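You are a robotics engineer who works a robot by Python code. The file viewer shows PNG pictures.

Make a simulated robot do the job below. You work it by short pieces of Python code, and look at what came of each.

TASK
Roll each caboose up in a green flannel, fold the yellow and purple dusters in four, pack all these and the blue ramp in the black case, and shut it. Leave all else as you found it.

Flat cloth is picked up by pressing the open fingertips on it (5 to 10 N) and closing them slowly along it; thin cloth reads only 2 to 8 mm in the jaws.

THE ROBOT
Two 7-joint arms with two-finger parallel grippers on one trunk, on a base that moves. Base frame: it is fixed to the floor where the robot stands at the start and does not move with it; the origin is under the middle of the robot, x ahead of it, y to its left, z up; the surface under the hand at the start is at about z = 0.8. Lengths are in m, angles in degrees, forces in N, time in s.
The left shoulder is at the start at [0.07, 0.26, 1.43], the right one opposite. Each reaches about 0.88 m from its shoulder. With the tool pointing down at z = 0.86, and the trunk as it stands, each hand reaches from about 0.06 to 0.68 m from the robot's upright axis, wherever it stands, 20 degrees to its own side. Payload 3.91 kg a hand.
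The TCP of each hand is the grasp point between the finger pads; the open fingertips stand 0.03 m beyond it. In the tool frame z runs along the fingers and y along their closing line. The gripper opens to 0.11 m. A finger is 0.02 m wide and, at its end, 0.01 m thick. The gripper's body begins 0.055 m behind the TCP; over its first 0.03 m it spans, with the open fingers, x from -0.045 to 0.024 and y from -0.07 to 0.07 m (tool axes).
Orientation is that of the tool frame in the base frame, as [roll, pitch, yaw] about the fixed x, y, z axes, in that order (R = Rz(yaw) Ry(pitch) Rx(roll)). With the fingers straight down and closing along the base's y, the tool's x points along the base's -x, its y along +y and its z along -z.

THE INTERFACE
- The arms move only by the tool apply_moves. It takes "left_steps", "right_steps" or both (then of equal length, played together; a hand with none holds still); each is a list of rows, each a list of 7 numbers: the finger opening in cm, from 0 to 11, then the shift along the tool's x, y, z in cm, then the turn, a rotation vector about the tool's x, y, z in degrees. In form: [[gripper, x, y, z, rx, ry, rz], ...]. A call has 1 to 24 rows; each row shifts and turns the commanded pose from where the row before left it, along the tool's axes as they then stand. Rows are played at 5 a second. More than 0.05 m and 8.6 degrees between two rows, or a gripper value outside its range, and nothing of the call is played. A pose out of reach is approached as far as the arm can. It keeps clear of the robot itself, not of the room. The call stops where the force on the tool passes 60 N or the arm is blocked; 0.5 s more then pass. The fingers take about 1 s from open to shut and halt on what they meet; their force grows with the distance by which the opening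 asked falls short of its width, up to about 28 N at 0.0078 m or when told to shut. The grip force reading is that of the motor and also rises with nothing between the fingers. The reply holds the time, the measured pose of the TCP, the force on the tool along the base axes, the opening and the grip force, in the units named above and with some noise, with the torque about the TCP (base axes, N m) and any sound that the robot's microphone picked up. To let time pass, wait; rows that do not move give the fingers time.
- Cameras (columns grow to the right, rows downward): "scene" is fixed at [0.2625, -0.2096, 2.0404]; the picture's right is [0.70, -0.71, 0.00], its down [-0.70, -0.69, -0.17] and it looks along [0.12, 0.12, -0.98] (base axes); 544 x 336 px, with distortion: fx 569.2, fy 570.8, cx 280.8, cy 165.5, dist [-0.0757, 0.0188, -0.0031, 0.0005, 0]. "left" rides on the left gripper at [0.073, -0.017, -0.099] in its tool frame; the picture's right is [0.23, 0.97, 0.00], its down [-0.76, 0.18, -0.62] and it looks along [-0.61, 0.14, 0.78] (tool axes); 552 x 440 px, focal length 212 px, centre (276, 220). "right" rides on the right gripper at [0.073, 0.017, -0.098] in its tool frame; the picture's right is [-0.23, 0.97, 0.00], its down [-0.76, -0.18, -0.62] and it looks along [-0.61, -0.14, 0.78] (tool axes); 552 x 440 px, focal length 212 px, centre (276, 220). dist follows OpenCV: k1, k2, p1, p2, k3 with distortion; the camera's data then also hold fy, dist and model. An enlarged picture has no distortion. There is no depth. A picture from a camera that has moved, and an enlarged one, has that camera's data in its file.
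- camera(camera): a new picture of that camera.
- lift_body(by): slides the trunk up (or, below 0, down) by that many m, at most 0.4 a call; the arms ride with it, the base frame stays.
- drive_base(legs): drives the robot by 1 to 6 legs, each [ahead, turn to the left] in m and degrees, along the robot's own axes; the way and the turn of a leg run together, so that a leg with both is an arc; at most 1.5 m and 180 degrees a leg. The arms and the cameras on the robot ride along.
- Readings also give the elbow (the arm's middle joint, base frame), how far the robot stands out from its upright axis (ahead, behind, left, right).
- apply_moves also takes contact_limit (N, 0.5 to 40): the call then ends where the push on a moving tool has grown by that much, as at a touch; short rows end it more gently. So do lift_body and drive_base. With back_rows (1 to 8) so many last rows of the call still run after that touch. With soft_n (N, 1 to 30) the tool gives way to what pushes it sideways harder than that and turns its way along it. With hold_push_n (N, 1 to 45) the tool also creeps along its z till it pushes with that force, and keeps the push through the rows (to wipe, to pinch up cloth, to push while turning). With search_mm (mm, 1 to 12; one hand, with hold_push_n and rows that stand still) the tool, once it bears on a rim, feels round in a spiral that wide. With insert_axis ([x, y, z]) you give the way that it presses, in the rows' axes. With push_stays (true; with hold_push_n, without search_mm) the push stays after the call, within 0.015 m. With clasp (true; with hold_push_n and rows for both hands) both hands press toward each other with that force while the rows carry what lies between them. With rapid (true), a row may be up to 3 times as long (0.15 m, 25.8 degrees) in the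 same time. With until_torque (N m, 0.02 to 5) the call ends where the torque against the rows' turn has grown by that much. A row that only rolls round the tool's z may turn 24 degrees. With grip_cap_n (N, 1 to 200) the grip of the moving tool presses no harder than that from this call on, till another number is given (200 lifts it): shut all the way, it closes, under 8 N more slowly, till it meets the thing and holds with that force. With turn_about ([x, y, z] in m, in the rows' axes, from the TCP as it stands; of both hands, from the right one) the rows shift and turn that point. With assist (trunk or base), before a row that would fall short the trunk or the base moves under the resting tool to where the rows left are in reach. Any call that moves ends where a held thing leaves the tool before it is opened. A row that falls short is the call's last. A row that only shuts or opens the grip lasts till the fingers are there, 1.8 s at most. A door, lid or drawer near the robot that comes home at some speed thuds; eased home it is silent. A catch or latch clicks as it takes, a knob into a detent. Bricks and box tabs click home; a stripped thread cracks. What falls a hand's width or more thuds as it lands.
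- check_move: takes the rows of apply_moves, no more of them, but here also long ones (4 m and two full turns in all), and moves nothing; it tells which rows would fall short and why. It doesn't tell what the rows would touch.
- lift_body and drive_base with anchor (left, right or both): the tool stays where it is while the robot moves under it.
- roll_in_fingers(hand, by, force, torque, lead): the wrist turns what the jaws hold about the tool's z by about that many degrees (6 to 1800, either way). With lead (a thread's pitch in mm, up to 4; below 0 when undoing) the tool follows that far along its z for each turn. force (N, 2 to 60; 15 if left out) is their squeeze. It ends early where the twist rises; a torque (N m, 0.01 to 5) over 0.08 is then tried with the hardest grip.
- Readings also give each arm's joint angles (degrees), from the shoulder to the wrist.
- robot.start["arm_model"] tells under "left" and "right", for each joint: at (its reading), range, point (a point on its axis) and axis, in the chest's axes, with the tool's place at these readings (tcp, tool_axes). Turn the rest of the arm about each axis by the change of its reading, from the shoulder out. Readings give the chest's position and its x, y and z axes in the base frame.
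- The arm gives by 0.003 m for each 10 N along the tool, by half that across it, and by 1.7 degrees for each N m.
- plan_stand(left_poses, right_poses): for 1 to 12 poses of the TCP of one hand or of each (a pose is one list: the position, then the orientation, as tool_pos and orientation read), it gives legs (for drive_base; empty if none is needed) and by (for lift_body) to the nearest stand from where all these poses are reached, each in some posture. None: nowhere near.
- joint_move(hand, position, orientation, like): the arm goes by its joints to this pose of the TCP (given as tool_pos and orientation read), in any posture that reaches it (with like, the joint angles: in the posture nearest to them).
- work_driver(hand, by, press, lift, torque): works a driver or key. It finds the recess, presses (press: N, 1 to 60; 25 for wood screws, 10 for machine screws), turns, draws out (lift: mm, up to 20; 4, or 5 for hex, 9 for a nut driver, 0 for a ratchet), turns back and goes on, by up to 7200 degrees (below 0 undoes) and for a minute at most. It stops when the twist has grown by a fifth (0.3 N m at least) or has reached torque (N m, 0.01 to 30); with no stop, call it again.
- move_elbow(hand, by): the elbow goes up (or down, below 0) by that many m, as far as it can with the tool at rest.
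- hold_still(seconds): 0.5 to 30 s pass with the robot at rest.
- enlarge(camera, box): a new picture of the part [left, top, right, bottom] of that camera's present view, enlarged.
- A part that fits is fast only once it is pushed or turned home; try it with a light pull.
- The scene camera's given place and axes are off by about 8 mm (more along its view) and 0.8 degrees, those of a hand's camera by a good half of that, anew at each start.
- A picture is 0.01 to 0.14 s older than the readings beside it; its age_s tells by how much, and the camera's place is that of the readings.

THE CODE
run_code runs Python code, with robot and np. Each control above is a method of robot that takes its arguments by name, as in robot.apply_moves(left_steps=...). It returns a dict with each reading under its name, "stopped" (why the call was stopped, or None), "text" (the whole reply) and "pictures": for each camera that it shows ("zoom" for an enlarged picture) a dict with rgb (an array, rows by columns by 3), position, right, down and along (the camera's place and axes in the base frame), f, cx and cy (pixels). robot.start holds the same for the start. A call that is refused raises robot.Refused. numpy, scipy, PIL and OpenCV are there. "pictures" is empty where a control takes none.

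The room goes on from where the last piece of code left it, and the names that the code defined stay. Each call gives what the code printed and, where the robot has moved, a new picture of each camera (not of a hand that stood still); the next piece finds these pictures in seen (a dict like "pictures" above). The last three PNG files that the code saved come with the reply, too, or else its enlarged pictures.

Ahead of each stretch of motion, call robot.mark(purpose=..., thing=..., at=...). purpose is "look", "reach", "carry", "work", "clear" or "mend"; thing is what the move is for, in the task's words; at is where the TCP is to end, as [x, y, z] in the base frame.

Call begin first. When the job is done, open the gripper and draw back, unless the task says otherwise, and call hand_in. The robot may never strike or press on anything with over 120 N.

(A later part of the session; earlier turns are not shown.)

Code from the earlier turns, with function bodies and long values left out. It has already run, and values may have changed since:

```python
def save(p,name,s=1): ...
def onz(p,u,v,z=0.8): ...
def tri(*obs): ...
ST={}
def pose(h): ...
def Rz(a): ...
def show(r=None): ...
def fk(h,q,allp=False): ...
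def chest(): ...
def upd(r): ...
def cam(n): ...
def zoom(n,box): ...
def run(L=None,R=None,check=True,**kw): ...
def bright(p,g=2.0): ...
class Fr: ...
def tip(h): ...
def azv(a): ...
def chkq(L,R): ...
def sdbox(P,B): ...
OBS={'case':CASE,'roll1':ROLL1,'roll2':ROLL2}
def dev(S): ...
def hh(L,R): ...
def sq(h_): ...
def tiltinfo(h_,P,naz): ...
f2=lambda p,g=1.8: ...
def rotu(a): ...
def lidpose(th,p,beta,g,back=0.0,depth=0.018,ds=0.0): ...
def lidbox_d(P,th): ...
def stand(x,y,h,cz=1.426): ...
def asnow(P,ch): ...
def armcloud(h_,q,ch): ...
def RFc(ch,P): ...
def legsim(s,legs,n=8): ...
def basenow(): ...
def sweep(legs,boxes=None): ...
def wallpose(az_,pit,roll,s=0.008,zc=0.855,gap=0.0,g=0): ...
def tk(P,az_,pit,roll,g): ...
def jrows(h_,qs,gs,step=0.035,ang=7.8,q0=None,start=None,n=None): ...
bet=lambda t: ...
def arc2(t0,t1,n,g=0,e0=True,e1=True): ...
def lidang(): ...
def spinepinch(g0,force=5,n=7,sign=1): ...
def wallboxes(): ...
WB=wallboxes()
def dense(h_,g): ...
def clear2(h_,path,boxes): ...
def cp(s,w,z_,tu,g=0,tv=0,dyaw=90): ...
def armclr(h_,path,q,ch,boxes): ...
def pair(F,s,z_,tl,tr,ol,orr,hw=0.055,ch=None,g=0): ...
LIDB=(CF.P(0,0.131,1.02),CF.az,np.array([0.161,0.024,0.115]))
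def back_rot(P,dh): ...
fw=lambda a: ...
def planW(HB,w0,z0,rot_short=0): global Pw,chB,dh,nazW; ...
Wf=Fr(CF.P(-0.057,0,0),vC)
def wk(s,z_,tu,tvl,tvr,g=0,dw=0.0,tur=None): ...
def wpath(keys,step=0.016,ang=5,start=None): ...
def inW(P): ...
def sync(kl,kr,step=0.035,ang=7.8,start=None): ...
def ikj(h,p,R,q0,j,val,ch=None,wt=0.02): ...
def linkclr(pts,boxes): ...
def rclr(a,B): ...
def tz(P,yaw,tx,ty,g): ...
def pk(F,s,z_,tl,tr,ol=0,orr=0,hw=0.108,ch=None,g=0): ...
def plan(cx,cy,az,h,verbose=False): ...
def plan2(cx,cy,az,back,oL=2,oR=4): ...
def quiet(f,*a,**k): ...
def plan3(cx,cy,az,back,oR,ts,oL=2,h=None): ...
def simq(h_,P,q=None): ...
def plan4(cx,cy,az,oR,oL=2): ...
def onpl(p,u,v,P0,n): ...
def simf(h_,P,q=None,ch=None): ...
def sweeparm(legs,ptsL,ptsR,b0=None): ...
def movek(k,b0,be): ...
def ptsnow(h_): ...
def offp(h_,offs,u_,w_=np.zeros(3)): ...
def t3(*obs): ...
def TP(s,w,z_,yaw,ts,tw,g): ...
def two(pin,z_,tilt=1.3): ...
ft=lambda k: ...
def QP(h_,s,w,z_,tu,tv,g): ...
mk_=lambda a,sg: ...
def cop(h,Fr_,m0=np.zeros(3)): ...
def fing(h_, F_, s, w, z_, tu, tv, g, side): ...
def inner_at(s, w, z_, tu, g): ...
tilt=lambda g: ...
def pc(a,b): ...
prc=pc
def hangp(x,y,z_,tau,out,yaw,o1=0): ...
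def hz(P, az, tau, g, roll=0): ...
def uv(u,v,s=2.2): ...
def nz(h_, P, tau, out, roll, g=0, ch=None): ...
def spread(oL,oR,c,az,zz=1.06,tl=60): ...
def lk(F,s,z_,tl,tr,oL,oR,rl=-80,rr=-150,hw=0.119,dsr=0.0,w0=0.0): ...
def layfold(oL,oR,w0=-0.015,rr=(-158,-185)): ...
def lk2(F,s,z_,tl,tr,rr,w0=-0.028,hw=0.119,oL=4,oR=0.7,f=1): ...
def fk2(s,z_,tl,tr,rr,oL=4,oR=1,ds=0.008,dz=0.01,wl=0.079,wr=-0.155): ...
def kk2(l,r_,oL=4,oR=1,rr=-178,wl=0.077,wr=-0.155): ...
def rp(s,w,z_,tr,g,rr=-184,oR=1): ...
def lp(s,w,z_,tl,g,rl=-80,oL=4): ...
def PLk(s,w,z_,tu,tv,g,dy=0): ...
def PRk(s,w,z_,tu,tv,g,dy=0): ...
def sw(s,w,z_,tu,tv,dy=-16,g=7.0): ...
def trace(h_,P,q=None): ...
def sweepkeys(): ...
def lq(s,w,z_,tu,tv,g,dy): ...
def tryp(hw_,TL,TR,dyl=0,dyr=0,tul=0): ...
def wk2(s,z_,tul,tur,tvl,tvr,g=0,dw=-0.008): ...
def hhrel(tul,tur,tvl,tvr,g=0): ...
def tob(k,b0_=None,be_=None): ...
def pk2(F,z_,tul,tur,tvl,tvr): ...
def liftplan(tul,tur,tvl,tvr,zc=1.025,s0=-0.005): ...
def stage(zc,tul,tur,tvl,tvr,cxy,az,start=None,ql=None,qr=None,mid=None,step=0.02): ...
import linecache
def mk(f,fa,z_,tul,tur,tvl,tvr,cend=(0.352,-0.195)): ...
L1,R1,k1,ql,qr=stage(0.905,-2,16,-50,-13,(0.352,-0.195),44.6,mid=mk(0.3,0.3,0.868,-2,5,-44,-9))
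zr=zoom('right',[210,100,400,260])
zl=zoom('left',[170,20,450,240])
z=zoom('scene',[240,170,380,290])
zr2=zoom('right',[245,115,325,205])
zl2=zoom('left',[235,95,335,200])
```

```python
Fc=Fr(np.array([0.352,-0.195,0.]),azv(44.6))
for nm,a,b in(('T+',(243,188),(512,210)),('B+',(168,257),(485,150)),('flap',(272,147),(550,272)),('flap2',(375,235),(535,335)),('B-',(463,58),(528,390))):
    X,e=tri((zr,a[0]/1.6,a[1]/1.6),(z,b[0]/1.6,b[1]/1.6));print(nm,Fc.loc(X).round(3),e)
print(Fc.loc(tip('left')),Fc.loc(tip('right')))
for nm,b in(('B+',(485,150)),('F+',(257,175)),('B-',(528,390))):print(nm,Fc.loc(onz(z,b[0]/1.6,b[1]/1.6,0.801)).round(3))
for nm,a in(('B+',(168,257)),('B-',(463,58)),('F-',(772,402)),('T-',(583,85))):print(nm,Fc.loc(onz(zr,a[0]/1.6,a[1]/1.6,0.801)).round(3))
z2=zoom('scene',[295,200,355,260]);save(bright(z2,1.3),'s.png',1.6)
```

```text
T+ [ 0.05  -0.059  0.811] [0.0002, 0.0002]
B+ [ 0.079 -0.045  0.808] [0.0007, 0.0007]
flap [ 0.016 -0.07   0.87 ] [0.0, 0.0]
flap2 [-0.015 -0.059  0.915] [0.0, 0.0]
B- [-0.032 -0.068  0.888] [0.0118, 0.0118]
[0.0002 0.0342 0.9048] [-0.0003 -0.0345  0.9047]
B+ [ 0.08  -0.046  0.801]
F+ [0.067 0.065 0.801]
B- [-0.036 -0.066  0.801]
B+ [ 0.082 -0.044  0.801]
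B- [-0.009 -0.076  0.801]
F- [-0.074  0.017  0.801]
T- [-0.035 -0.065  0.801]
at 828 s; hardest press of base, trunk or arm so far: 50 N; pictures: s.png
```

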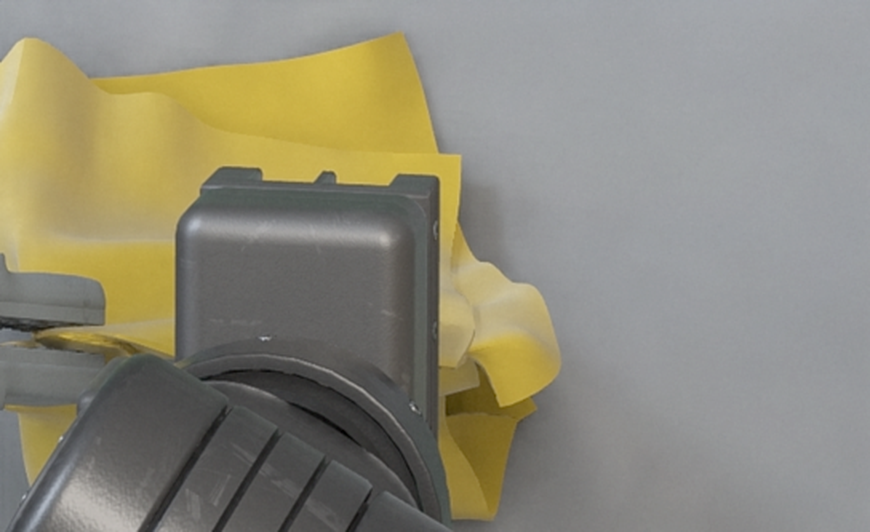

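```python
pL,RL_=pose('left');q=np.array(ST['left_joint angles'])
for v in np.arange(q[2],-35,10):
    q,e,pts=ikj('left',pL,RL_,q,2,v);print('    ',q.round(),pts[3].round(3),'margin',round(q[1]+7+0.23*max(q[0],0),1))
print('no elbow move:');L2,R2,k2,ql3,qr3=stage(1.01,-2,32,-60,-19,(0.36,-0.19),44.6);trace('right',R2);trace('left',L2)
for j3 in(-75,-54):
    ql2=ikj('left',pL,RL_,np.array(ST['left_joint angles']),2,j3)[0]
    print(j3,ql2.round());L2,R2,k2,ql3,qr3=stage(1.01,-2,32,-60,-19,(0.36,-0.19),44.6,ql=ql2)
    b0_=basenow();legs=[[0.158,2.0],[0,39.7]]
    c_,C_=chest();ptsL=(C_@fk('left',ql3,True)[2].T).T+c_;ptsR=(C_@fk('right',qr3,True)[2].T).T+c_
    sweeparm(legs,ptsL,ptsR)
```

```text
[  40.   15. -104.   95.   22.  -52.   59.] [0.249 0.244 1.139] margin 30.8
     [ 33.  15. -94.  95.  20. -50.  49.] [0.216 0.253 1.115] margin 29.8
     [ 26.  15. -84.  95.  19. -49.  40.] [0.18  0.256 1.095] margin 27.7
     [ 19.  13. -74.  95.  16. -47.  31.] [0.143 0.253 1.078] margin 24.5
     [ 12.  10. -64.  95.  14. -46.  22.] [0.104 0.243 1.064] margin 20.1
     [  6.   6. -54.  95.  11. -45.  12.] [0.064 0.225 1.055] margin 14.6
     [ -0.   1. -44.  95.   7. -44.   3.] [0.024 0.2   1.052] margin 8.0
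no elbow move:
hh 0.033
left 7 err 0.0 j2 margin 31.4 near sing None j4 110.0 j5 23.0 43.0 j6 -57.0 -53.0 wall 0.726 {'lid': 0.045, 'rail': 0.348} end [  45.   17. -108.  110.   43.  -57.   42.] [0.27 0.26 1.16]
right 7 err 0.0 j2 margin 2.3 near sing 2.3 j4 116.0 j5 -4.0 -3.0 j6 -85.0 -84.0 wall 0.178 {'lid': 0.44, 'rail': 0.298} end [   3.   -5.  -15.  116.   -4.  -84. -122.] [-0.03 -0.26  1.06]
[(8, -2, -84), (7, -2, -84), (7, -2, -84), (6, -3, -84), (4, -3, -84), (3, -3, -84), (2, -3, -83)]
[(31, 23, -52), (32, 26, -53), (33, 30, -54), (34, 33, -55), (34, 37, -56), (34, 41, -56), (35, 43, -57)]
-75 [ 19.  13. -75.  95.  17. -48.  32.]
hh 0.033
left 7 err 0.0 j2 margin 25.2 near sing None j4 111.0 j5 18.0 28.0 j6 -52.0 -48.0 wall 0.731 {'lid': 0.157, 'rail': 0.397} end [ 21.  16. -76. 111.  28. -52.  21.] [0.16 0.27 1.09]
right 7 err 0.0 j2 margin 2.3 near sing 2.3 j4 116.0 j5 -4.0 -3.0 j6 -85.0 -84.0 wall 0.178 {'lid': 0.44, 'rail': 0.298} end [   3.   -5.  -15.  116.   -4.  -84. -122.] [-0.03 -0.26  1.06]
end [ 0.049 -0.05  32.   ] left-lid 0.012 right-rail 0.122 right-wall 0.194
-54 [  5.   6. -54.  95.  11. -45.  12.]
hh 0.033
left 7 err 0.0 j2 margin 14.7 near sing None j4 111.0 j5 11.0 16.0 j6 -49.0 -45.0 wall 0.699 {'lid': 0.25, 'rail': 0.397} end [  5.   8. -54. 111.  16. -49.   7.] [0.06 0.24 1.06]
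right 7 err 0.0 j2 margin 2.3 near sing 2.3 j4 116.0 j5 -4.0 -3.0 j6 -85.0 -84.0 wall 0.178 {'lid': 0.44, 'rail': 0.298} end [   3.   -5.  -15.  116.   -4.  -84. -122.] [-0.03 -0.26  1.06]
end [ 0.049 -0.05  32.   ] left-lid 0.086 right-rail 0.122 right-wall 0.194
at 828 s; hardest press of base, trunk or arm so far: 50 N; pictures: none, as the robot has not moved
```

```python
robot.mark(purpose='carry',thing='yellow duster',at=Wf.P(0.03,-0.04,0.98).tolist())
r=upd(robot.move_elbow(hand='left',by=-0.082));show(r)
L2,R2,k2,ql3,qr3=stage(1.01,-2,31,-61,-21,(0.36,-0.19),44.6);trace('right',R2);trace('left',L2)
```

```text
!! hardest press of base, trunk or arm so far: 50 N
  !! stops so far: 3
left [0.3113, -0.1541, 0.9247] [-176.7, 50.1, 137.3] F [1.2, -0.2, 0.2] w 0.0048 gf 16.6 el [0.095, 0.239, 1.063] q [10.6, 9.5, -62.4, 95.3, 13.5, -46.1, 19.8]
right [0.3652, -0.2207, 0.9334] [-163.6, -12.3, -48.5] F [-1.1, 0.6, 0.5] w 0.0046 gf 5.3 el [0.0, -0.293, 1.061] q [8.2, -0.6, -21.6, 97.3, -2.6, -84.8, -118.7]
t 829.3 base [-0.1084, -0.0276, -9.7] chest [-0.1082, -0.0261, 1.4312] out [0.53, 0.28, 0.36, 0.32]
hh 0.03
left 7 err 0.0 j2 margin 19.4 near sing None j4 111.0 j5 14.0 21.0 j6 -48.0 -46.0 wall 0.715 {'lid': 0.215, 'rail': 0.399} end [ 11.  12. -63. 111.  21. -48.  13.] [0.1  0.26 1.07]
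right 7 err 0.0 j2 margin 8.3 near sing 8.3 j4 116.0 j5 -2.0 0.0 j6 -85.0 -84.0 wall 0.163 {'lid': 0.439, 'rail': 0.298} end [   6.    2.  -24.  116.    0.  -84. -114.] [-0.02 -0.31  1.06]
[(8, -2, -84), (8, -2, -84), (9, -1, -84), (9, -1, -84), (9, 0, -84), (10, 0, -83), (10, 0, -83)]
[(19, 14, -46), (20, 15, -46), (21, 16, -47), (21, 18, -47), (22, 19, -47), (22, 20, -48), (22, 21, -48)]
at 829 s; hardest press of base, trunk or arm so far: 50 N; pictures: scene
```

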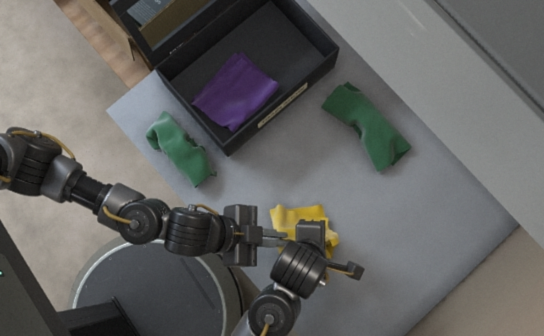

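```python
c_,C_=chest();ptsL=(C_@fk('left',ql3,True)[2].T).T+c_;ptsR=(C_@fk('right',qr3,True)[2].T).T+c_
for legs in([[0.158,2.0],[0,39.7]],[[0.15,2.0],[0,38.]],[[0.16,5.],[0,35.]],[[0.1,-6.],[0.058,46]],[[0.08,-12.],[0.085,53]],[[0.06,-14.],[0.105,54]]):
    b0,be=sweeparm(legs,ptsL,ptsR);M_=Rz(be[2]-b0[2]);T=lambda P:np.array([be[0],be[1],0])+M_@(P-np.array([b0[0],b0[1],0]))
    print(legs,Wf.loc(T(np.array([0.36,-0.19,1.01]))).round(3),round(44.6+be[2]-b0[2],1))
prc(0,0)
import re
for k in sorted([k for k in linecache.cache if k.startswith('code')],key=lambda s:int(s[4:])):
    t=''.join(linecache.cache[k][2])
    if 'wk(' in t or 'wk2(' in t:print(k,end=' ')
```

```text
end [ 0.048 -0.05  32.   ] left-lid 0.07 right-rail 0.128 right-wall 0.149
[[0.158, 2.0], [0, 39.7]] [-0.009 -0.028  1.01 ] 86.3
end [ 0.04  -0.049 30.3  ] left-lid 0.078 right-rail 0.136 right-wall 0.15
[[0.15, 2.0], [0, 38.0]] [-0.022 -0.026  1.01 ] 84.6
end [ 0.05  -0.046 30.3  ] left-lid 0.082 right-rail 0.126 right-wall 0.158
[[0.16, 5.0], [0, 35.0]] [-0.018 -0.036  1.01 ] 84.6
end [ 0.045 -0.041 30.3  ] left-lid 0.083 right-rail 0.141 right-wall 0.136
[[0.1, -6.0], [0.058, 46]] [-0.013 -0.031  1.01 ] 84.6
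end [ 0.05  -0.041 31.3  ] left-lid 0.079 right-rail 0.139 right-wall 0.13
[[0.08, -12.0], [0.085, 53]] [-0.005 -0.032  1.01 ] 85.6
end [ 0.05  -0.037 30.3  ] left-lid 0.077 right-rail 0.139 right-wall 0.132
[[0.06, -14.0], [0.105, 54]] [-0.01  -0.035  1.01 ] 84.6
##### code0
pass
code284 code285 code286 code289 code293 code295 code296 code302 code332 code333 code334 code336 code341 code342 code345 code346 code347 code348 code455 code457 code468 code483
at 829 s; hardest press of base, trunk or arm so far: 50 N; pictures: none, as the robot has not moved
```

```python
prc(341,350);prc(455,457)
```

```text
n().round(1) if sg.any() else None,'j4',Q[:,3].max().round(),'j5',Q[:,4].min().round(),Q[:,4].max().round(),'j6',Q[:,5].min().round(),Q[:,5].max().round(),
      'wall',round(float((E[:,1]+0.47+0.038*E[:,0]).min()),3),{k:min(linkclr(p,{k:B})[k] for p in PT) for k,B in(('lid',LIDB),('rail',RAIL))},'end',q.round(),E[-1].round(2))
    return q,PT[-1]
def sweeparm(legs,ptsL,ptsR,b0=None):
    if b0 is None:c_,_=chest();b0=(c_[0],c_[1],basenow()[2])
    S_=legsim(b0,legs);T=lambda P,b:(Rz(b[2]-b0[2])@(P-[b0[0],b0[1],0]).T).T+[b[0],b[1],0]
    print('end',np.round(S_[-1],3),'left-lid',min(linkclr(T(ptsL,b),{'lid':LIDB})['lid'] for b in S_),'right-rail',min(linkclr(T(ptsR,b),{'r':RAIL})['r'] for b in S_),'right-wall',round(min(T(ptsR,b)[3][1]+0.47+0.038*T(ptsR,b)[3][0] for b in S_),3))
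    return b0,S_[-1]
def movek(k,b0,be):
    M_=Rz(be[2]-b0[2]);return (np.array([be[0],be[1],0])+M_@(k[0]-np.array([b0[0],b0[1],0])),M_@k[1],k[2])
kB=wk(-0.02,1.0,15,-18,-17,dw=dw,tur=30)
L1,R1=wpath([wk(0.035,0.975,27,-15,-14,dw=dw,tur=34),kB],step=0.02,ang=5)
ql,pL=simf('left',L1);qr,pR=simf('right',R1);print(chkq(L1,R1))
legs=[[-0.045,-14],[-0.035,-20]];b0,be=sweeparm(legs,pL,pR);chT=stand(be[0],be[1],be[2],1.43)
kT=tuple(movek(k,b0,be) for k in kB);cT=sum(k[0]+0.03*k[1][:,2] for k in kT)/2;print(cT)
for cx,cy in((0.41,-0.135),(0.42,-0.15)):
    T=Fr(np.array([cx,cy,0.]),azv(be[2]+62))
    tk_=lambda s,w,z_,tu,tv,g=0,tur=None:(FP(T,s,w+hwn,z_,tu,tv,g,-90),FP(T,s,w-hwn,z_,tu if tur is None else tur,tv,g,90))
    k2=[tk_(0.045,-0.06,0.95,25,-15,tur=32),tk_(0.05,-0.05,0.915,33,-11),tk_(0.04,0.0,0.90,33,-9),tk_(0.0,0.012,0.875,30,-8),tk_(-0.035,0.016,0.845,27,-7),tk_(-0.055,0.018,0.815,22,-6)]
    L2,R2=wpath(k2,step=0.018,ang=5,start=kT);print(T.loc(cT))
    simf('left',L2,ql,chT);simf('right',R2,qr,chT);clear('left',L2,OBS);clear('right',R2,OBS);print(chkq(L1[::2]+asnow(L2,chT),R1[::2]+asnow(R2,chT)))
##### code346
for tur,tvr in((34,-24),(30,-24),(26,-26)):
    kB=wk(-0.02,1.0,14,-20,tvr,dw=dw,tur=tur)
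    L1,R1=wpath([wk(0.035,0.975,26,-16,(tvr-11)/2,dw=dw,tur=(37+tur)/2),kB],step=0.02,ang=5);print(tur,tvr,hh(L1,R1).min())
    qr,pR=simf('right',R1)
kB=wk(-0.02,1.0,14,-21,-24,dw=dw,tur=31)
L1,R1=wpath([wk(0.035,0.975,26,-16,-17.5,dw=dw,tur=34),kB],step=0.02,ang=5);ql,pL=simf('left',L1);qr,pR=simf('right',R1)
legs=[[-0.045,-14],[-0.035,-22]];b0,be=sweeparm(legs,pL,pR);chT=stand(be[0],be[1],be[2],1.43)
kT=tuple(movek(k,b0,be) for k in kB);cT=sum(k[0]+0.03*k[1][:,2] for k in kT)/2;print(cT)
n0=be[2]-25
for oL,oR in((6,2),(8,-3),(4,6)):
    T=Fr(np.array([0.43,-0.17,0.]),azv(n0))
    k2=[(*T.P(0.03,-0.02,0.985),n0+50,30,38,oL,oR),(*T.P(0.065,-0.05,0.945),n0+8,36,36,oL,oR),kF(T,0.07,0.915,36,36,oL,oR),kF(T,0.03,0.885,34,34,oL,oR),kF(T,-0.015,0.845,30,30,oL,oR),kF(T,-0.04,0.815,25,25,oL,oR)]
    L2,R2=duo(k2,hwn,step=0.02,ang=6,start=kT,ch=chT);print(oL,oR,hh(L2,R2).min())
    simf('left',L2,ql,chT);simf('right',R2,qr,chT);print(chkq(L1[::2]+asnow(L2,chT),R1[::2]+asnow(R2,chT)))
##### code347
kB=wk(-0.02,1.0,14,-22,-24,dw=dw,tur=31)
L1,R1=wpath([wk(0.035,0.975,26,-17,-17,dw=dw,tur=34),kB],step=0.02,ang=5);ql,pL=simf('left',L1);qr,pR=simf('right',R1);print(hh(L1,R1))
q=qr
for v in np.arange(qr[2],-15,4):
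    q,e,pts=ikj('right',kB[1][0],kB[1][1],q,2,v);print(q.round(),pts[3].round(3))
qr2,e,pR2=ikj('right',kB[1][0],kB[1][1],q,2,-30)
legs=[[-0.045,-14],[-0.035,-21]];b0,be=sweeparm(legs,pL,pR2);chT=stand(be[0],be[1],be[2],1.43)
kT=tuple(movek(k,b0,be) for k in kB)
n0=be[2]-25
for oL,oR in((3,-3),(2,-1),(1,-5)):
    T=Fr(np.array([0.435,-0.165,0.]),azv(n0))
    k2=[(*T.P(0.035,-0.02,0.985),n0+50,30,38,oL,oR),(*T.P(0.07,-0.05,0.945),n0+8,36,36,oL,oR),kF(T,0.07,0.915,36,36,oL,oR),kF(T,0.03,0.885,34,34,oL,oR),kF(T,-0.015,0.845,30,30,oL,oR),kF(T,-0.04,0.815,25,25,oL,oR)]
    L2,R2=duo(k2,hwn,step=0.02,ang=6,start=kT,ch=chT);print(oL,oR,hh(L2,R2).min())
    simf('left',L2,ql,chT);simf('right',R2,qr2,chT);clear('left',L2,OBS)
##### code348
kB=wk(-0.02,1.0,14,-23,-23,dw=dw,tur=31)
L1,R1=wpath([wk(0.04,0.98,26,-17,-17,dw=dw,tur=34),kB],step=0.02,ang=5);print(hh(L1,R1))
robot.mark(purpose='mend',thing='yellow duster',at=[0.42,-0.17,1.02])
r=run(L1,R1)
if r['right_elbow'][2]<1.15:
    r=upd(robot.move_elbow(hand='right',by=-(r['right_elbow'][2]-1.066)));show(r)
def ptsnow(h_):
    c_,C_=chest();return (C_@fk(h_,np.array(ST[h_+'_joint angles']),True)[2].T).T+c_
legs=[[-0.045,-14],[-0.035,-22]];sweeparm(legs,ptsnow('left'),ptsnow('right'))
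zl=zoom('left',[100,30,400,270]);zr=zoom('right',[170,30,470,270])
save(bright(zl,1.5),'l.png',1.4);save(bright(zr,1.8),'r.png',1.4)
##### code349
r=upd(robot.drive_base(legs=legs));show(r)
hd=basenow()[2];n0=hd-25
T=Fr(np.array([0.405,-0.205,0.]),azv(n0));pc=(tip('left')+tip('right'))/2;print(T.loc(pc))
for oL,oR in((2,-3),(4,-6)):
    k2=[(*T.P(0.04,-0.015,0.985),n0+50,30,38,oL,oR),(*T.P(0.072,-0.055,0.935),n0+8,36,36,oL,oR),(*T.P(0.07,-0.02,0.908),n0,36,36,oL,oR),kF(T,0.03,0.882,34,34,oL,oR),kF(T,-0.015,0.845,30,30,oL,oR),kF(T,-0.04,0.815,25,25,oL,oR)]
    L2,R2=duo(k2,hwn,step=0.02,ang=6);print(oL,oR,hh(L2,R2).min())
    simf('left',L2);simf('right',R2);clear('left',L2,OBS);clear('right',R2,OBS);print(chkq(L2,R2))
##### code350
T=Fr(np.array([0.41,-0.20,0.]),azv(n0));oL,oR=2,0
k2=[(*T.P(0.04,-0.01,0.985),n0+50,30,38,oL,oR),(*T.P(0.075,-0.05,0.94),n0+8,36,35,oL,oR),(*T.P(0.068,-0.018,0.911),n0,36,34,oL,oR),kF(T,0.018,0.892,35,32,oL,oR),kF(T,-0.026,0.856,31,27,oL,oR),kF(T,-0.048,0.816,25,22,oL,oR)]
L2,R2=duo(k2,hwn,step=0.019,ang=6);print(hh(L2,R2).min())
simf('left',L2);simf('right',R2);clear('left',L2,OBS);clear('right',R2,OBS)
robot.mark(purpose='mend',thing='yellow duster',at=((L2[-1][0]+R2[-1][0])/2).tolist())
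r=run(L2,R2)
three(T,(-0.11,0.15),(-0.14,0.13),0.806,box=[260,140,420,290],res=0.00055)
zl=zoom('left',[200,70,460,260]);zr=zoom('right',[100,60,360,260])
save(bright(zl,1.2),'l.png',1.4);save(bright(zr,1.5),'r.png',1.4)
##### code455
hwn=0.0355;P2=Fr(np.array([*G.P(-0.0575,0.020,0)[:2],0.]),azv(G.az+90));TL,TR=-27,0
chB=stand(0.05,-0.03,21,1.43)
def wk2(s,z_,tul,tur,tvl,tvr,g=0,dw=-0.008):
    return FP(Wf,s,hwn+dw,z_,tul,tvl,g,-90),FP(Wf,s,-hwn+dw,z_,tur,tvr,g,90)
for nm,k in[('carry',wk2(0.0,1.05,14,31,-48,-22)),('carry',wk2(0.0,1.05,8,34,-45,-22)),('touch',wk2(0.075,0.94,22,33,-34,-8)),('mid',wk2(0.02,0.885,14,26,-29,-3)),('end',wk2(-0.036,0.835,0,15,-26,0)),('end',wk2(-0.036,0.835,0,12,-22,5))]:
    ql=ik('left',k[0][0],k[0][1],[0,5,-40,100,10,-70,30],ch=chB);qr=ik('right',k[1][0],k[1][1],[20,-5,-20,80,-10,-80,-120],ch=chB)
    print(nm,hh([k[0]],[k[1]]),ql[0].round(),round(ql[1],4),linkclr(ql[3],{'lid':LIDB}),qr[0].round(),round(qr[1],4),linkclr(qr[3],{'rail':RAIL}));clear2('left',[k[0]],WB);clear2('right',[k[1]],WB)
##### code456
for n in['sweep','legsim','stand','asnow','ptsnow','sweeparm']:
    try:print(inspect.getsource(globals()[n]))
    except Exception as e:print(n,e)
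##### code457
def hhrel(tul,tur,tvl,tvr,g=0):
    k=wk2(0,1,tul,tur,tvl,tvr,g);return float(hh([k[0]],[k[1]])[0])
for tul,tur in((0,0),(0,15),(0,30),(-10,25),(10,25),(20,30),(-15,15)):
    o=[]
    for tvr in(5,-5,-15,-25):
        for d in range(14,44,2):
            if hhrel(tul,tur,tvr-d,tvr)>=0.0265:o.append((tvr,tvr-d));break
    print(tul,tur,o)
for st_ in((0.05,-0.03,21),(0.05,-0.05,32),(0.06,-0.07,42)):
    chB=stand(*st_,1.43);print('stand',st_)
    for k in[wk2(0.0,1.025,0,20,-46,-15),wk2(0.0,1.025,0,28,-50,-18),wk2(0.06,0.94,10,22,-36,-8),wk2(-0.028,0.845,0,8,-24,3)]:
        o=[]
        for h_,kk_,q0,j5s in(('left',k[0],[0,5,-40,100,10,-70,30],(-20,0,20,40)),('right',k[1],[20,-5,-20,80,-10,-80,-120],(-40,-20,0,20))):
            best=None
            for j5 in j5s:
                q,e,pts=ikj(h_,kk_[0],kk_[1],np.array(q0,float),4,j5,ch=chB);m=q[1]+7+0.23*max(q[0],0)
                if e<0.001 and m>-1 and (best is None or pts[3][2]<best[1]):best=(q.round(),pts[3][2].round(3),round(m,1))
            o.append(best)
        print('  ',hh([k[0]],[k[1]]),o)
at 829 s; hardest press of base, trunk or arm so far: 50 N; pictures: none, as the robot has not moved
```

```python
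hwn=0.0337
L2,R2,k2,ql3,qr3=stage(1.01,-2,31,-61,-21,(0.36,-0.19),44.6)
r=run(L2,R2)
zr=zoom('right',[190,60,420,260]);save(bright(zr,1.7),'r.png',1.5)
zl=zoom('left',[150,0,450,240]);save(np.ascontiguousarray(np.rot90(bright(zl,1.2),2)),'l.png',1.5)
z=zoom('scene',[240,170,380,290]);save(bright(z,1.3),'s.png',1.5)
```

```text
hh 0.03
left 7 err 0.0 j2 margin 19.3 near sing None j4 110.0 j5 14.0 21.0 j6 -48.0 -46.0 wall 0.715 {'lid': 0.215, 'rail': 0.399} end [ 11.  12. -63. 110.  21. -48.  13.] [0.1  0.26 1.07]
right 7 err 0.0 j2 margin 8.3 near sing 8.3 j4 116.0 j5 -2.0 0.0 j6 -85.0 -84.0 wall 0.163 {'lid': 0.439, 'rail': 0.298} end [   6.    2.  -24.  116.    0.  -84. -114.] [-0.02 -0.31  1.06]
left 7 rows; err 0.0 elbow [0.09 0.24 1.06] [0.1  0.26 1.07] j5pt y 0.02 j5 14.0 21.0 j6 -48.0 end q [ 11.  12. -63. 110.  21. -48.  13.]
right 7 rows; err 0.0 elbow [-0.02 -0.31  1.06] [-0.   -0.29  1.06] j5pt y -0.25 j5 -2.0 0.0 j6 -85.0 end q [   6.    2.  -24.  116.    0.  -84. -114.]
check: every row is in reach
  !! hardest press of base, trunk or arm so far: 50 N
  !! stops so far: 3
left [0.3196, -0.1469, 1.0241] [-176.3, 60.8, 137.9] F [1.2, -0.2, -0.5] w 0.0048 gf 17.5 el [0.097, 0.256, 1.064] q [10.5, 12.2, -62.5, 110.5, 21.3, -48.4, 12.1]
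right [0.3666, -0.2162, 1.0336] [-147.3, -18.1, -56.7] F [-1.0, 0.6, 0.8] w 0.0043 gf 5.1 el [-0.019, -0.311, 1.057] q [5.9, 2.8, -24.2, 116.0, -1.1, -83.6, -112.1]
t 831.2 base [-0.1084, -0.0276, -9.7] chest [-0.107, -0.0259, 1.4311] out [0.53, 0.28, 0.38, 0.33]
at 832 s; hardest press of base, trunk or arm so far: 50 N; pictures: scene, right, left, r.png, l.png, s.png
```

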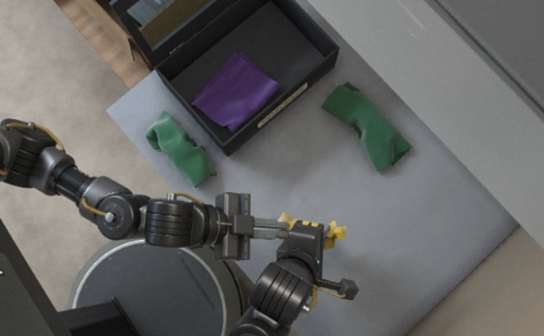

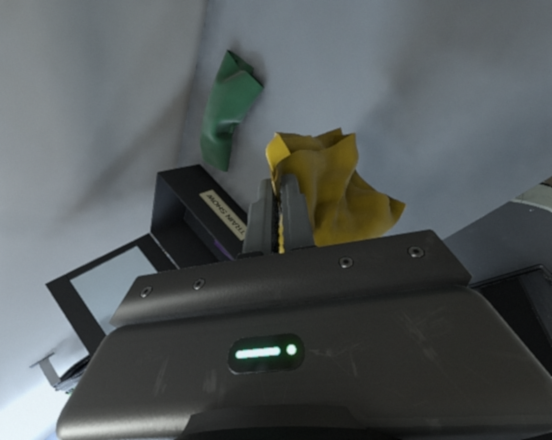

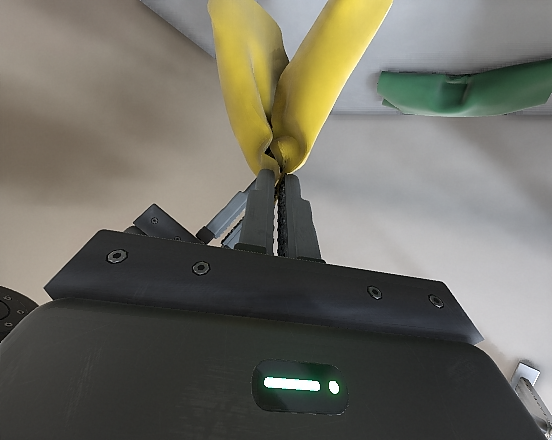

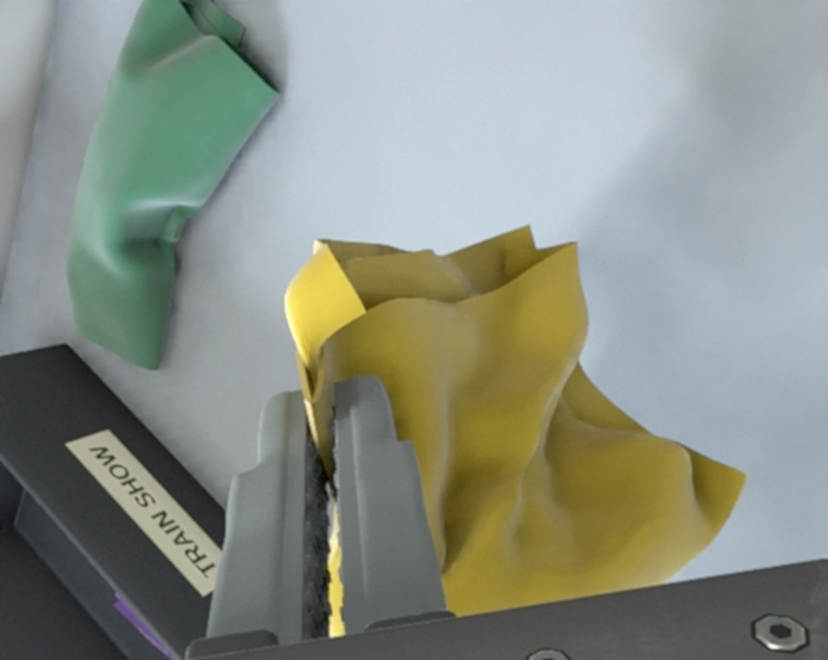

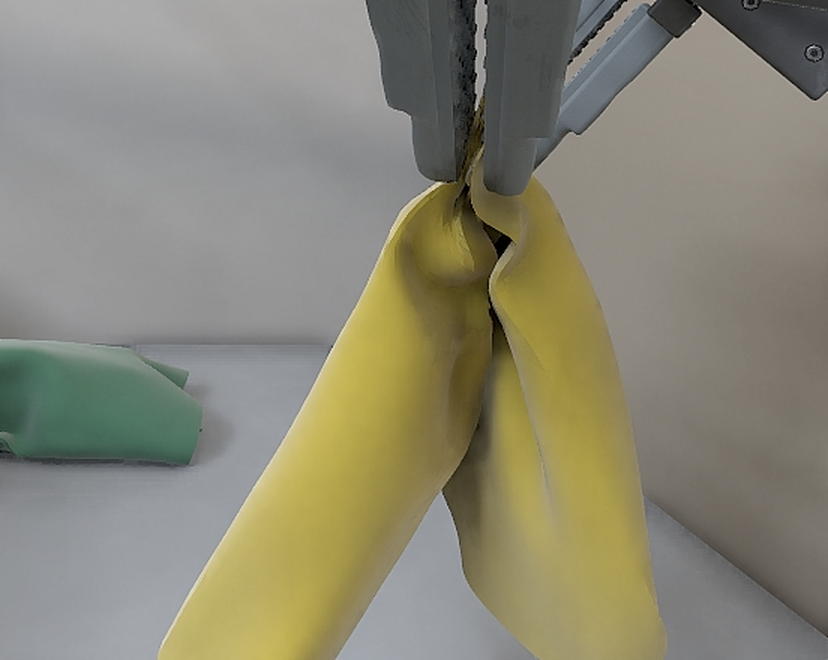

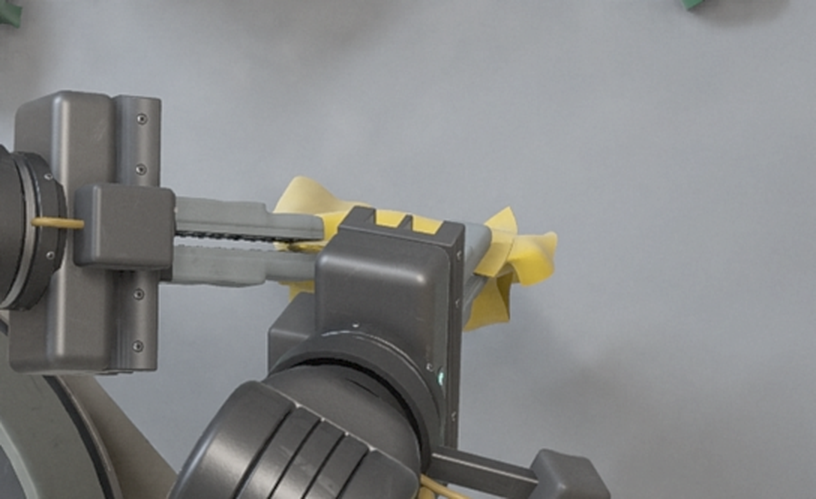

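```python
ptsL=ptsnow('left');ptsR=ptsnow('right');cT=(tip('left')+tip('right'))/2
kn=((*pose('left'),0),(*pose('right'),0))
for legs in([[0.158,2.0],[0,39.7]],[[0.125,-3.],[0.037,44.7]],[[0.12,-2.],[0.04,45.]]):
    b0,be=sweeparm(legs,ptsL,ptsR);M_=Rz(be[2]-b0[2]);T_=lambda P:np.array([be[0],be[1],0])+M_@(P-np.array([b0[0],b0[1],0]))
    print(legs,Wf.loc(T_(cT)).round(3),round(44.6+be[2]-b0[2],1))
legs=[[0.125,-3.],[0.037,44.7]];b0,be=sweeparm(legs,ptsL,ptsR);chB=stand(be[0],be[1],be[2],1.43)
kT=tuple(movek(k,b0,be) for k in kn)
K=[wk2(0.04,0.98,5,27,-50,-15),wk2(0.06,0.94,10,22,-38,-8),wk2(0.025,0.895,6,20,-33,-3),wk2(-0.025,0.855,0,16,-29,0)]
L3,R3=wpath(K,step=0.02,ang=5.5,start=kT);print(hh(L3,R3))
ql=np.array(ST['left_joint angles']);qr=np.array(ST['right_joint angles'])
simf('left',L3,ql,chB);simf('right',R3,qr,chB);clear2('left',L3,WB);clear2('right',R3,WB)
trace('left',asnow(L3,chB));trace('right',asnow(R3,chB));print(chkq(asnow(L3,chB),asnow(R3,chB)))
```

```text
end [ 0.049 -0.05  32.   ] left-lid 0.071 right-rail 0.128 right-wall 0.144
[[0.158, 2.0], [0, 39.7]] [-0.009 -0.029  1.01 ] 86.3
end [ 0.051 -0.044 32.   ] left-lid 0.081 right-rail 0.136 right-wall 0.133
[[0.125, -3.0], [0.037, 44.7]] [-0.003 -0.03   1.01 ] 86.3
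end [ 0.049 -0.041 33.3  ] left-lid 0.08 right-rail 0.139 right-wall 0.137
[[0.12, -2.0], [0.04, 45.0]] [ 0.01  -0.023  1.01 ] 87.6
end [ 0.051 -0.044 32.   ] left-lid 0.081 right-rail 0.136 right-wall 0.133
[0.028 0.028 0.029 0.028 0.026 0.024 0.024 0.025 0.026 0.025 0.025 0.025
 0.024]
left 13 err 0.0 j2 margin 8.9 near sing None j4 112.0 j5 4.0 20.0 j6 -70.0 -51.0 wall 0.705 {'lid': 0.035, 'rail': 0.3} end [  9.  -0. -52.  88.   4. -66.  14.] [0.05 0.23 1.06]
right 13 err 0.0 j2 margin -0.4 near sing -0.4 j4 115.0 j5 -45.0 -1.0 j6 -86.0 -83.0 wall 0.291 {'lid': 0.069, 'rail': 0.13} end [   9.   -9.    3.   86.  -45.  -84. -101.] [ 0.3  -0.13  1.07]
left {'near': (0.014, 13), 'far': (0.227, 13), 'front': (0.015, 13), 'back': (0.045, 7), 'lid': (-0.007, 6), 'minz': 0.8499}
right {'near': (0.095, 12), 'far': (0.09, 13), 'front': (0.012, 13), 'back': (0.049, 7), 'lid': (0.017, 6), 'minz': 0.8528}
[(23, 20, -51), (24, 19, -55), (25, 17, -58), (25, 15, -62), (24, 13, -66), (23, 13, -70), (21, 10, -69), (19, 9, -69), (16, 9, -68), (14, 7, -67), (12, 5, -66), (10, 4, -65), (9, 4, -65)]
[(11, 0, -84), (9, -1, -85), (7, -1, -85), (4, -2, -85), (2, -4, -85), (0, -8, -85), (0, -21, -84), (0, -33, -84), (0, -41, -83), (0, -42, -83), (0, -43, -83), (0, -44, -83), (1, -45, -83)]
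every row is in reach
at 832 s; hardest press of base, trunk or arm so far: 50 N; pictures: scene
```

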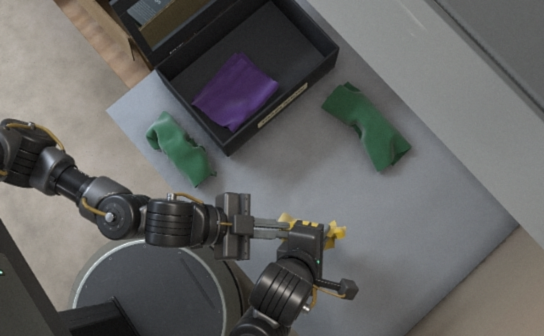

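```python
print(WB.keys(),WB['lid'],LIDB)
import time
def cost_pose(s,z_,x,g=0,dw=-0.008):
    k=wk2(s,z_,*x,g=g,dw=dw);h=float(hh([k[0]],[k[1]])[0])
    cl=[min(sdbox(kk[0]+dense(h_,g)@kk[1].T,B).min() for B in WB.values()) for h_,kk in zip(('left','right'),k)]
    return h,cl
for s,z_ in((0.07,0.94),(0.06,0.94)):
    for tul in(10,18,26):
        for tur in(22,30):
            o=[]
            for tvr in(-8,-14):
                for d in range(26,46,2):
                    h,cl=cost_pose(s,z_,(tul,tur,tvr-d,tvr))
                    if h>=0.029:o.append((tvr-d,tvr,np.round(cl,3)));break
            print(s,z_,tul,tur,o)
for s,z_ in((-0.025,0.855),):
    for tul in(-5,0,6):
        for tur in(10,16,22):
            o=[]
            for tvr in(4,-2):
                for d in range(26,46,2):
                    h,cl=cost_pose(s,z_,(tul,tur,tvr-d,tvr))
                    if h>=0.029:o.append((tvr-d,tvr,np.round(cl,3)));break
            print(s,z_,tul,tur,o)
```

```text
dict_keys(['near', 'far', 'front', 'back', 'lid']) (array([0.5452, 0.281 , 1.02  ]), np.float64(-3.7000000000000006), array([0.161, 0.022, 0.115])) (array([0.545, 0.277, 1.02 ]), np.float64(-3.7000000000000006), array([0.161, 0.024, 0.115]))
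0.07 0.94 10 22 [(-42, -8, array([-0.015,  0.007])), (-48, -14, array([-0.015,  0.005]))]
0.07 0.94 10 30 [(-42, -8, array([-0.015,  0.021])), (-50, -14, array([-0.016,  0.018]))]
0.07 0.94 18 22 [(-40, -8, array([-0.006,  0.007])), (-48, -14, array([-0.007,  0.005]))]
0.07 0.94 18 30 [(-42, -8, array([-0.007,  0.021])), (-48, -14, array([-0.007,  0.018]))]
0.07 0.94 26 22 [(-40, -8, array([0.002, 0.007])), (-48, -14, array([0.   , 0.005]))]
0.07 0.94 26 30 [(-40, -8, array([0.002, 0.021])), (-48, -14, array([0.   , 0.018]))]
0.06 0.94 10 22 [(-42, -8, array([-0.007,  0.017])), (-48, -14, array([-0.007,  0.015]))]
0.06 0.94 10 30 [(-42, -8, array([-0.007,  0.031])), (-50, -14, array([-0.007,  0.028]))]
0.06 0.94 18 22 [(-40, -8, array([0.002, 0.017])), (-48, -14, array([0.001, 0.015]))]
0.06 0.94 18 30 [(-42, -8, array([0.001, 0.031])), (-48, -14, array([0.001, 0.028]))]
0.06 0.94 26 22 [(-40, -8, array([0.012, 0.017])), (-48, -14, array([0.007, 0.015]))]
0.06 0.94 26 30 [(-40, -8, array([0.012, 0.031])), (-48, -14, array([0.007, 0.028]))]
-0.025 0.855 -5 10 [(-28, 4, array([0.012, 0.018])), (-34, -2, array([0.003, 0.018]))]
-0.025 0.855 -5 16 [(-28, 4, array([0.012, 0.01 ])), (-34, -2, array([0.003, 0.01 ]))]
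-0.025 0.855 -5 22 [(-28, 4, array([0.012, 0.003])), (-34, -2, array([0.003, 0.003]))]
-0.025 0.855 0 10 [(-28, 4, array([0.016, 0.018])), (-34, -2, array([0.007, 0.018]))]
-0.025 0.855 0 16 [(-28, 4, array([0.016, 0.01 ])), (-34, -2, array([0.007, 0.01 ]))]
-0.025 0.855 0 22 [(-28, 4, array([0.016, 0.003])), (-34, -2, array([0.007, 0.003]))]
-0.025 0.855 6 10 [(-28, 4, array([0.006, 0.018])), (-34, -2, array([0.002, 0.018]))]
-0.025 0.855 6 16 [(-28, 4, array([0.006, 0.01 ])), (-34, -2, array([0.002, 0.01 ]))]
-0.025 0.855 6 22 [(-28, 4, array([0.006, 0.003])), (-34, -2, array([0.002, 0.003]))]
at 832 s; hardest press of base, trunk or arm so far: 50 N; pictures: none, as the robot has not moved
```

```python
def simlay(legs,K,verbose=True):
    b0,be=sweeparm(legs,ptsL,ptsR);chB=stand(be[0],be[1],be[2],1.43);kT=tuple(movek(k,b0,be) for k in kn)
    c=sum(k[0]+0.03*k[1][:,2] for k in kT)/2;print('  packet',Wf.loc(c).round(3),round(44.6+be[2]-b0[2],1))
    L3,R3=wpath(K,step=0.02,ang=5.5,start=kT);print('  hh',hh(L3,R3).min())
    simf('left',L3,ql,chB);simf('right',R3,qr,chB);trace('right',asnow(R3,chB))
    if verbose:clear2('left',L3,WB);clear2('right',R3,WB)
    return L3,R3
K=[wk2(0.04,0.98,15,29,-52,-17),wk2(0.056,0.94,23,28,-43,-11),wk2(0.015,0.912,14,22,-38,-6),wk2(-0.025,0.86,0,13,-30,2)]
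for legs in([[0.125,-3.],[0.037,44.7]],[[0.14,-12.],[0.037,58]],[[0.13,-20.],[0.06,72]],[[0.11,-3.],[0.03,44.7]]):
    print('##',legs);simlay(legs,K)
```

```text
## [[0.125, -3.0], [0.037, 44.7]]
end [ 0.051 -0.044 32.   ] left-lid 0.081 right-rail 0.136 right-wall 0.133
  packet [-0.003 -0.03   1.01 ] 86.3
  hh 0.027
left 13 err 0.0 j2 margin 0.2 near sing None j4 112.0 j5 17.0 54.0 j6 -64.0 -51.0 wall 0.645 {'lid': 0.073, 'rail': 0.302} end [  2.  -7. -43.  89.  17. -64. -11.] [0.04 0.17 1.06]
right 13 err 0.0 j2 margin -0.3 near sing -0.3 j4 115.0 j5 -61.0 -0.0 j6 -88.0 -79.0 wall 0.287 {'lid': 0.092, 'rail': 0.135} end [ 14.  -9.   6.  81. -61. -88. -88.] [ 0.32 -0.12  1.07]
[(11, 0, -84), (11, 0, -84), (10, 0, -83), (9, 0, -82), (5, -3, -80), (1, -7, -79), (0, -13, -79), (0, -26, -81), (0, -42, -83), (0, -55, -85), (0, -60, -86), (0, -60, -87), (1, -60, -87)]
left {'near': (0.017, 13), 'far': (0.227, 13), 'front': (0.018, 13), 'back': (0.05, 7), 'lid': (0.009, 6), 'minz': 0.8548}
right {'near': (0.099, 12), 'far': (0.09, 13), 'front': (0.019, 13), 'back': (0.054, 7), 'lid': (0.031, 6), 'minz': 0.8578}
## [[0.14, -12.0], [0.037, 58]]
end [ 0.063 -0.059 36.3  ] left-lid 0.064 right-rail 0.124 right-wall 0.111
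  packet [ 0.015 -0.025  1.01 ] 90.6
  hh 0.027
left 13 err 0.0 j2 margin 1.2 near sing None j4 111.0 j5 11.0 46.0 j6 -65.0 -50.0 wall 0.635 {'lid': 0.073, 'rail': 0.302} end [  3.  -6. -44.  88.  11. -64.  -7.] [0.03 0.16 1.06]
right 13 err 0.0 j2 margin -0.5 near sing -0.5 j4 116.0 j5 -66.0 2.0 j6 -89.0 -79.0 wall 0.289 {'lid': 0.092, 'rail': 0.135} end [ 12.  -9.   9.  84. -65. -89. -82.] [ 0.33 -0.12  1.07]
[(12, 0, -84), (13, 0, -84), (13, 1, -83), (13, 2, -83), (8, -1, -81), (4, -4, -79), (1, -7, -80), (0, -14, -82), (-1, -34, -84), (0, -55, -86), (0, -65, -87), (0, -65, -88), (1, -65, -88)]
left {'near': (0.017, 13), 'far': (0.227, 13), 'front': (0.018, 13), 'back': (0.05, 7), 'lid': (0.009, 6), 'minz': 0.8547}
right {'near': (0.099, 12), 'far': (0.09, 13), 'front': (0.019, 13), 'back': (0.054, 7), 'lid': (0.031, 6), 'minz': 0.8578}
## [[0.13, -20.0], [0.06, 72]]
end [ 0.071 -0.063 42.3  ] left-lid 0.075 right-rail 0.122 right-wall 0.102
  packet [ 0.055 -0.005  1.01 ] 96.6
  hh 0.027
left 13 err 0.0 j2 margin 0.5 near sing None j4 110.0 j5 5.0 38.0 j6 -64.0 -50.0 wall 0.628 {'lid': 0.072, 'rail': 0.302} end [  5.  -7. -47.  85.   5. -64.  -4.] [0.03 0.16 1.06]
right 13 err 0.0002 j2 margin -1.4 near sing -1.4 j4 117.0 j5 -84.0 4.0 j6 -91.0 -81.0 wall 0.291 {'lid': 0.092, 'rail': 0.128} end [ 11. -10.  20.  87. -84. -91. -69.] [ 0.34 -0.1   1.07]
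[(12, 0, -84), (14, 0, -84), (15, 2, -84), (17, 3, -84), (13, 1, -83), (7, -2, -80), (3, -5, -80), (0, -8, -83), (-1, -36, -85), (-1, -75, -86), (-1, -83, -89), (-1, -83, -90), (0, -83, -90)]
left {'near': (0.017, 13), 'far': (0.227, 13), 'front': (0.018, 13), 'back': (0.049, 7), 'lid': (0.007, 1), 'minz': 0.8548}
right {'near': (0.099, 12), 'far': (0.09, 13), 'front': (0.019, 13), 'back': (0.054, 7), 'lid': (0.031, 7), 'minz': 0.8578}
## [[0.11, -3.0], [0.03, 44.7]]
end [ 0.03  -0.042 32.   ] left-lid 0.095 right-rail 0.155 right-wall 0.136
  packet [-0.003 -0.009  1.01 ] 86.3
  hh 0.027
left 13 err 0.0 j2 margin -0.0 near sing None j4 110.0 j5 14.0 50.0 j6 -64.0 -51.0 wall 0.652 {'lid': 0.073, 'rail': 0.302} end [  5.  -8. -44.  85.  14. -63.  -7.] [0.04 0.18 1.06]
right 13 err 0.0 j2 margin -0.2 near sing -0.2 j4 115.0 j5 -52.0 -1.0 j6 -88.0 -79.0 wall 0.293 {'lid': 0.092, 'rail': 0.135} end [ 15.  -9.   7.  80. -52. -88. -98.] [ 0.3  -0.11  1.08]
[(10, -1, -83), (9, -1, -83), (7, -2, -82), (6, -2, -81), (3, -5, -80), (0, -10, -78), (0, -18, -79), (0, -29, -81), (0, -41, -83), (0, -49, -85), (0, -52, -86), (1, -52, -87), (1, -52, -87)]
left {'near': (0.017, 13), 'far': (0.227, 13), 'front': (0.018, 13), 'back': (0.05, 7), 'lid': (0.009, 6), 'minz': 0.8548}
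right {'near': (0.099, 12), 'far': (0.09, 13), 'front': (0.019, 13), 'back': (0.054, 7), 'lid': (0.031, 6), 'minz': 0.8578}
at 832 s; hardest press of base, trunk or arm so far: 50 N; pictures: none, as the robot has not moved
```

```python
for dw_,e in((-0.025,(0,12,-38,-7)),(-0.025,(0,8,-40,-9)),(-0.025,(2,14,-42,-10))):
    K=[wk2(0.04,0.98,15,28,-55,-20,dw=-0.028),wk2(0.055,0.94,22,26,-50,-17,dw=dw_),wk2(0.015,0.912,12,19,-45,-12,dw=dw_),wk2(-0.026,0.865,*e,dw=dw_)]
    for legs in([[0.125,-3.],[0.037,44.7]],):
        print('##',legs,e);simlay(legs,K)
```

```text
## [[0.125, -3.0], [0.037, 44.7]] (0, 12, -38, -7)
end [ 0.051 -0.044 32.   ] left-lid 0.081 right-rail 0.136 right-wall 0.133
  packet [-0.003 -0.03   1.01 ] 86.3
  hh 0.026
left 12 err 0.0 j2 margin 7.6 near sing None j4 110.0 j5 11.0 43.0 j6 -56.0 -50.0 wall 0.691 {'lid': 0.066, 'rail': 0.316} end [  6.  -1. -51.  88.  11. -55.   6.] [0.04 0.22 1.06]
right 12 err 0.0 j2 margin 5.3 near sing 5.3 j4 115.0 j5 -10.0 1.0 j6 -85.0 -77.0 wall 0.288 {'lid': 0.083, 'rail': 0.141} end [   8.   -4.  -14.   90.  -10.  -85. -119.] [ 0.3  -0.16  1.06]
[(12, 0, -83), (13, 0, -83), (13, 1, -82), (13, 1, -80), (11, 0, -78), (9, -1, -77), (8, -3, -79), (7, -6, -82), (6, -7, -83), (5, -8, -84), (5, -9, -85), (5, -9, -85)]
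left {'near': (0.02, 12), 'far': (0.211, 12), 'front': (0.014, 12), 'back': (0.049, 6), 'lid': (0.006, 5), 'minz': 0.8585}
right {'near': (0.103, 12), 'far': (0.104, 12), 'front': (0.021, 12), 'back': (0.054, 6), 'lid': (0.025, 6), 'minz': 0.8621}
## [[0.125, -3.0], [0.037, 44.7]] (0, 8, -40, -9)
end [ 0.051 -0.044 32.   ] left-lid 0.081 right-rail 0.136 right-wall 0.133
  packet [-0.003 -0.03   1.01 ] 86.3
  hh 0.026
left 12 err 0.0 j2 margin 8.8 near sing None j4 110.0 j5 11.0 43.0 j6 -55.0 -50.0 wall 0.697 {'lid': 0.066, 'rail': 0.321} end [  6.   0. -53.  88.  11. -53.   7.] [0.03 0.23 1.06]
right 12 err 0.0 j2 margin 6.6 near sing 6.6 j4 115.0 j5 -7.0 1.0 j6 -87.0 -77.0 wall 0.288 {'lid': 0.083, 'rail': 0.142} end [  11.   -0.  -22.   89.   -7.  -87. -115.] [ 0.32 -0.16  1.06]
[(12, 0, -83), (13, 0, -83), (13, 1, -82), (13, 1, -80), (11, 0, -78), (9, -1, -77), (8, -3, -79), (7, -6, -82), (7, -6, -84), (8, -6, -85), (9, -6, -87), (9, -6, -87)]
left {'near': (0.017, 12), 'far': (0.211, 12), 'front': (0.012, 12), 'back': (0.049, 6), 'lid': (0.006, 5), 'minz': 0.8583}
right {'near': (0.101, 12), 'far': (0.111, 12), 'front': (0.024, 12), 'back': (0.054, 6), 'lid': (0.025, 6), 'minz': 0.8623}
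## [[0.125, -3.0], [0.037, 44.7]] (2, 14, -42, -10)
end [ 0.051 -0.044 32.   ] left-lid 0.081 right-rail 0.136 right-wall 0.133
  packet [-0.003 -0.03   1.01 ] 86.3
  hh 0.026
left 12 err 0.0 j2 margin 10.0 near sing None j4 110.0 j5 16.0 43.0 j6 -55.0 -50.0 wall 0.703 {'lid': 0.066, 'rail': 0.323} end [  7.   1. -56.  88.  16. -50.   6.] [0.03 0.23 1.06]
right 12 err 0.0 j2 margin 6.4 near sing 6.4 j4 115.0 j5 -8.0 1.0 j6 -84.0 -77.0 wall 0.288 {'lid': 0.083, 'rail': 0.142} end [   7.   -1.  -18.   92.   -8.  -82. -117.] [ 0.3  -0.17  1.06]
[(12, 0, -83), (13, 0, -83), (13, 1, -82), (13, 1, -80), (11, 0, -78), (9, -1, -77), (8, -3, -79), (7, -6, -82), (6, -7, -83), (7, -7, -82), (7, -8, -82), (8, -8, -81)]
left {'near': (0.012, 12), 'far': (0.211, 12), 'front': (0.008, 12), 'back': (0.049, 6), 'lid': (0.006, 5), 'minz': 0.8577}
right {'near': (0.098, 12), 'far': (0.11, 12), 'front': (0.015, 12), 'back': (0.054, 6), 'lid': (0.025, 6), 'minz': 0.8613}
at 832 s; hardest press of base, trunk or arm so far: 50 N; pictures: none, as the robot has not moved
```

```python
legs=[[0.122,-3.],[0.037,45.2]];sweep(legs,{'lid':LIDB,'case':OBS['case']})
robot.mark(purpose='carry',thing='yellow duster',at=Wf.P(0.0,-0.06,1.03).tolist())
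r=upd(robot.drive_base(legs=legs));show(r)
print(Wf.loc(tip('left')).round(3),Wf.loc(tip('right')).round(3))
pl=cam('left');pr=cam('right');z=zoom('scene',[140,0,360,180]);save(bright(z,1.4),'s.png',1.7);save(np.ascontiguousarray(np.rot90(bright(pl,1.3),2)),'l.png',1.6);save(bright(pr,1.7),'r.png',1.6)
```

```text
left {'lid': (0.033, 16), 'case': (0.069, 12), 'wall': 0.265, 'minz': 0.9842}
  elbow [0.01 0.22 1.06] [0.23 0.3  1.06] end tcp [0.444 0.154 1.024]
right {'lid': (0.078, 16), 'case': (0.086, 14), 'wall': 0.118, 'minz': 1.0022}
  elbow [-0.01 -0.34  1.06] [ 0.3  -0.19  1.06] end tcp [0.525 0.134 1.034]
end [ 0.047 -0.045 32.5  ]
  !! hardest press of base, trunk or arm so far: 50 N
  !! stops so far: 3
left [0.4457, 0.1521, 1.0236] [-176.2, 60.8, 179.8] F [1.3, 0.4, -0.3] w 0.0043 gf 28.5 el [0.011, 0.303, 1.065] q [10.5, 12.4, -62.4, 110.5, 20.8, -48.3, 12.4]
right [0.5274, 0.132, 1.0336] [-147.4, -18.1, -14.6] F [-1.3, 0.3, 0.5] w 0.0046 gf 5.3 el [0.304, -0.196, 1.057] q [5.8, 2.7, -24.1, 116.0, -1.2, -83.7, -112.1]
t 835.6 base [0.0473, -0.0425, 31.9] chest [0.0483, -0.0432, 1.4311] out [0.53, 0.28, 0.38, 0.33]
[-0.     0.008  1.009] [-0.   -0.06  1.01]
at 837 s; hardest press of base, trunk or arm so far: 50 N; pictures: scene, right, left, s.png, l.png, r.png
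```

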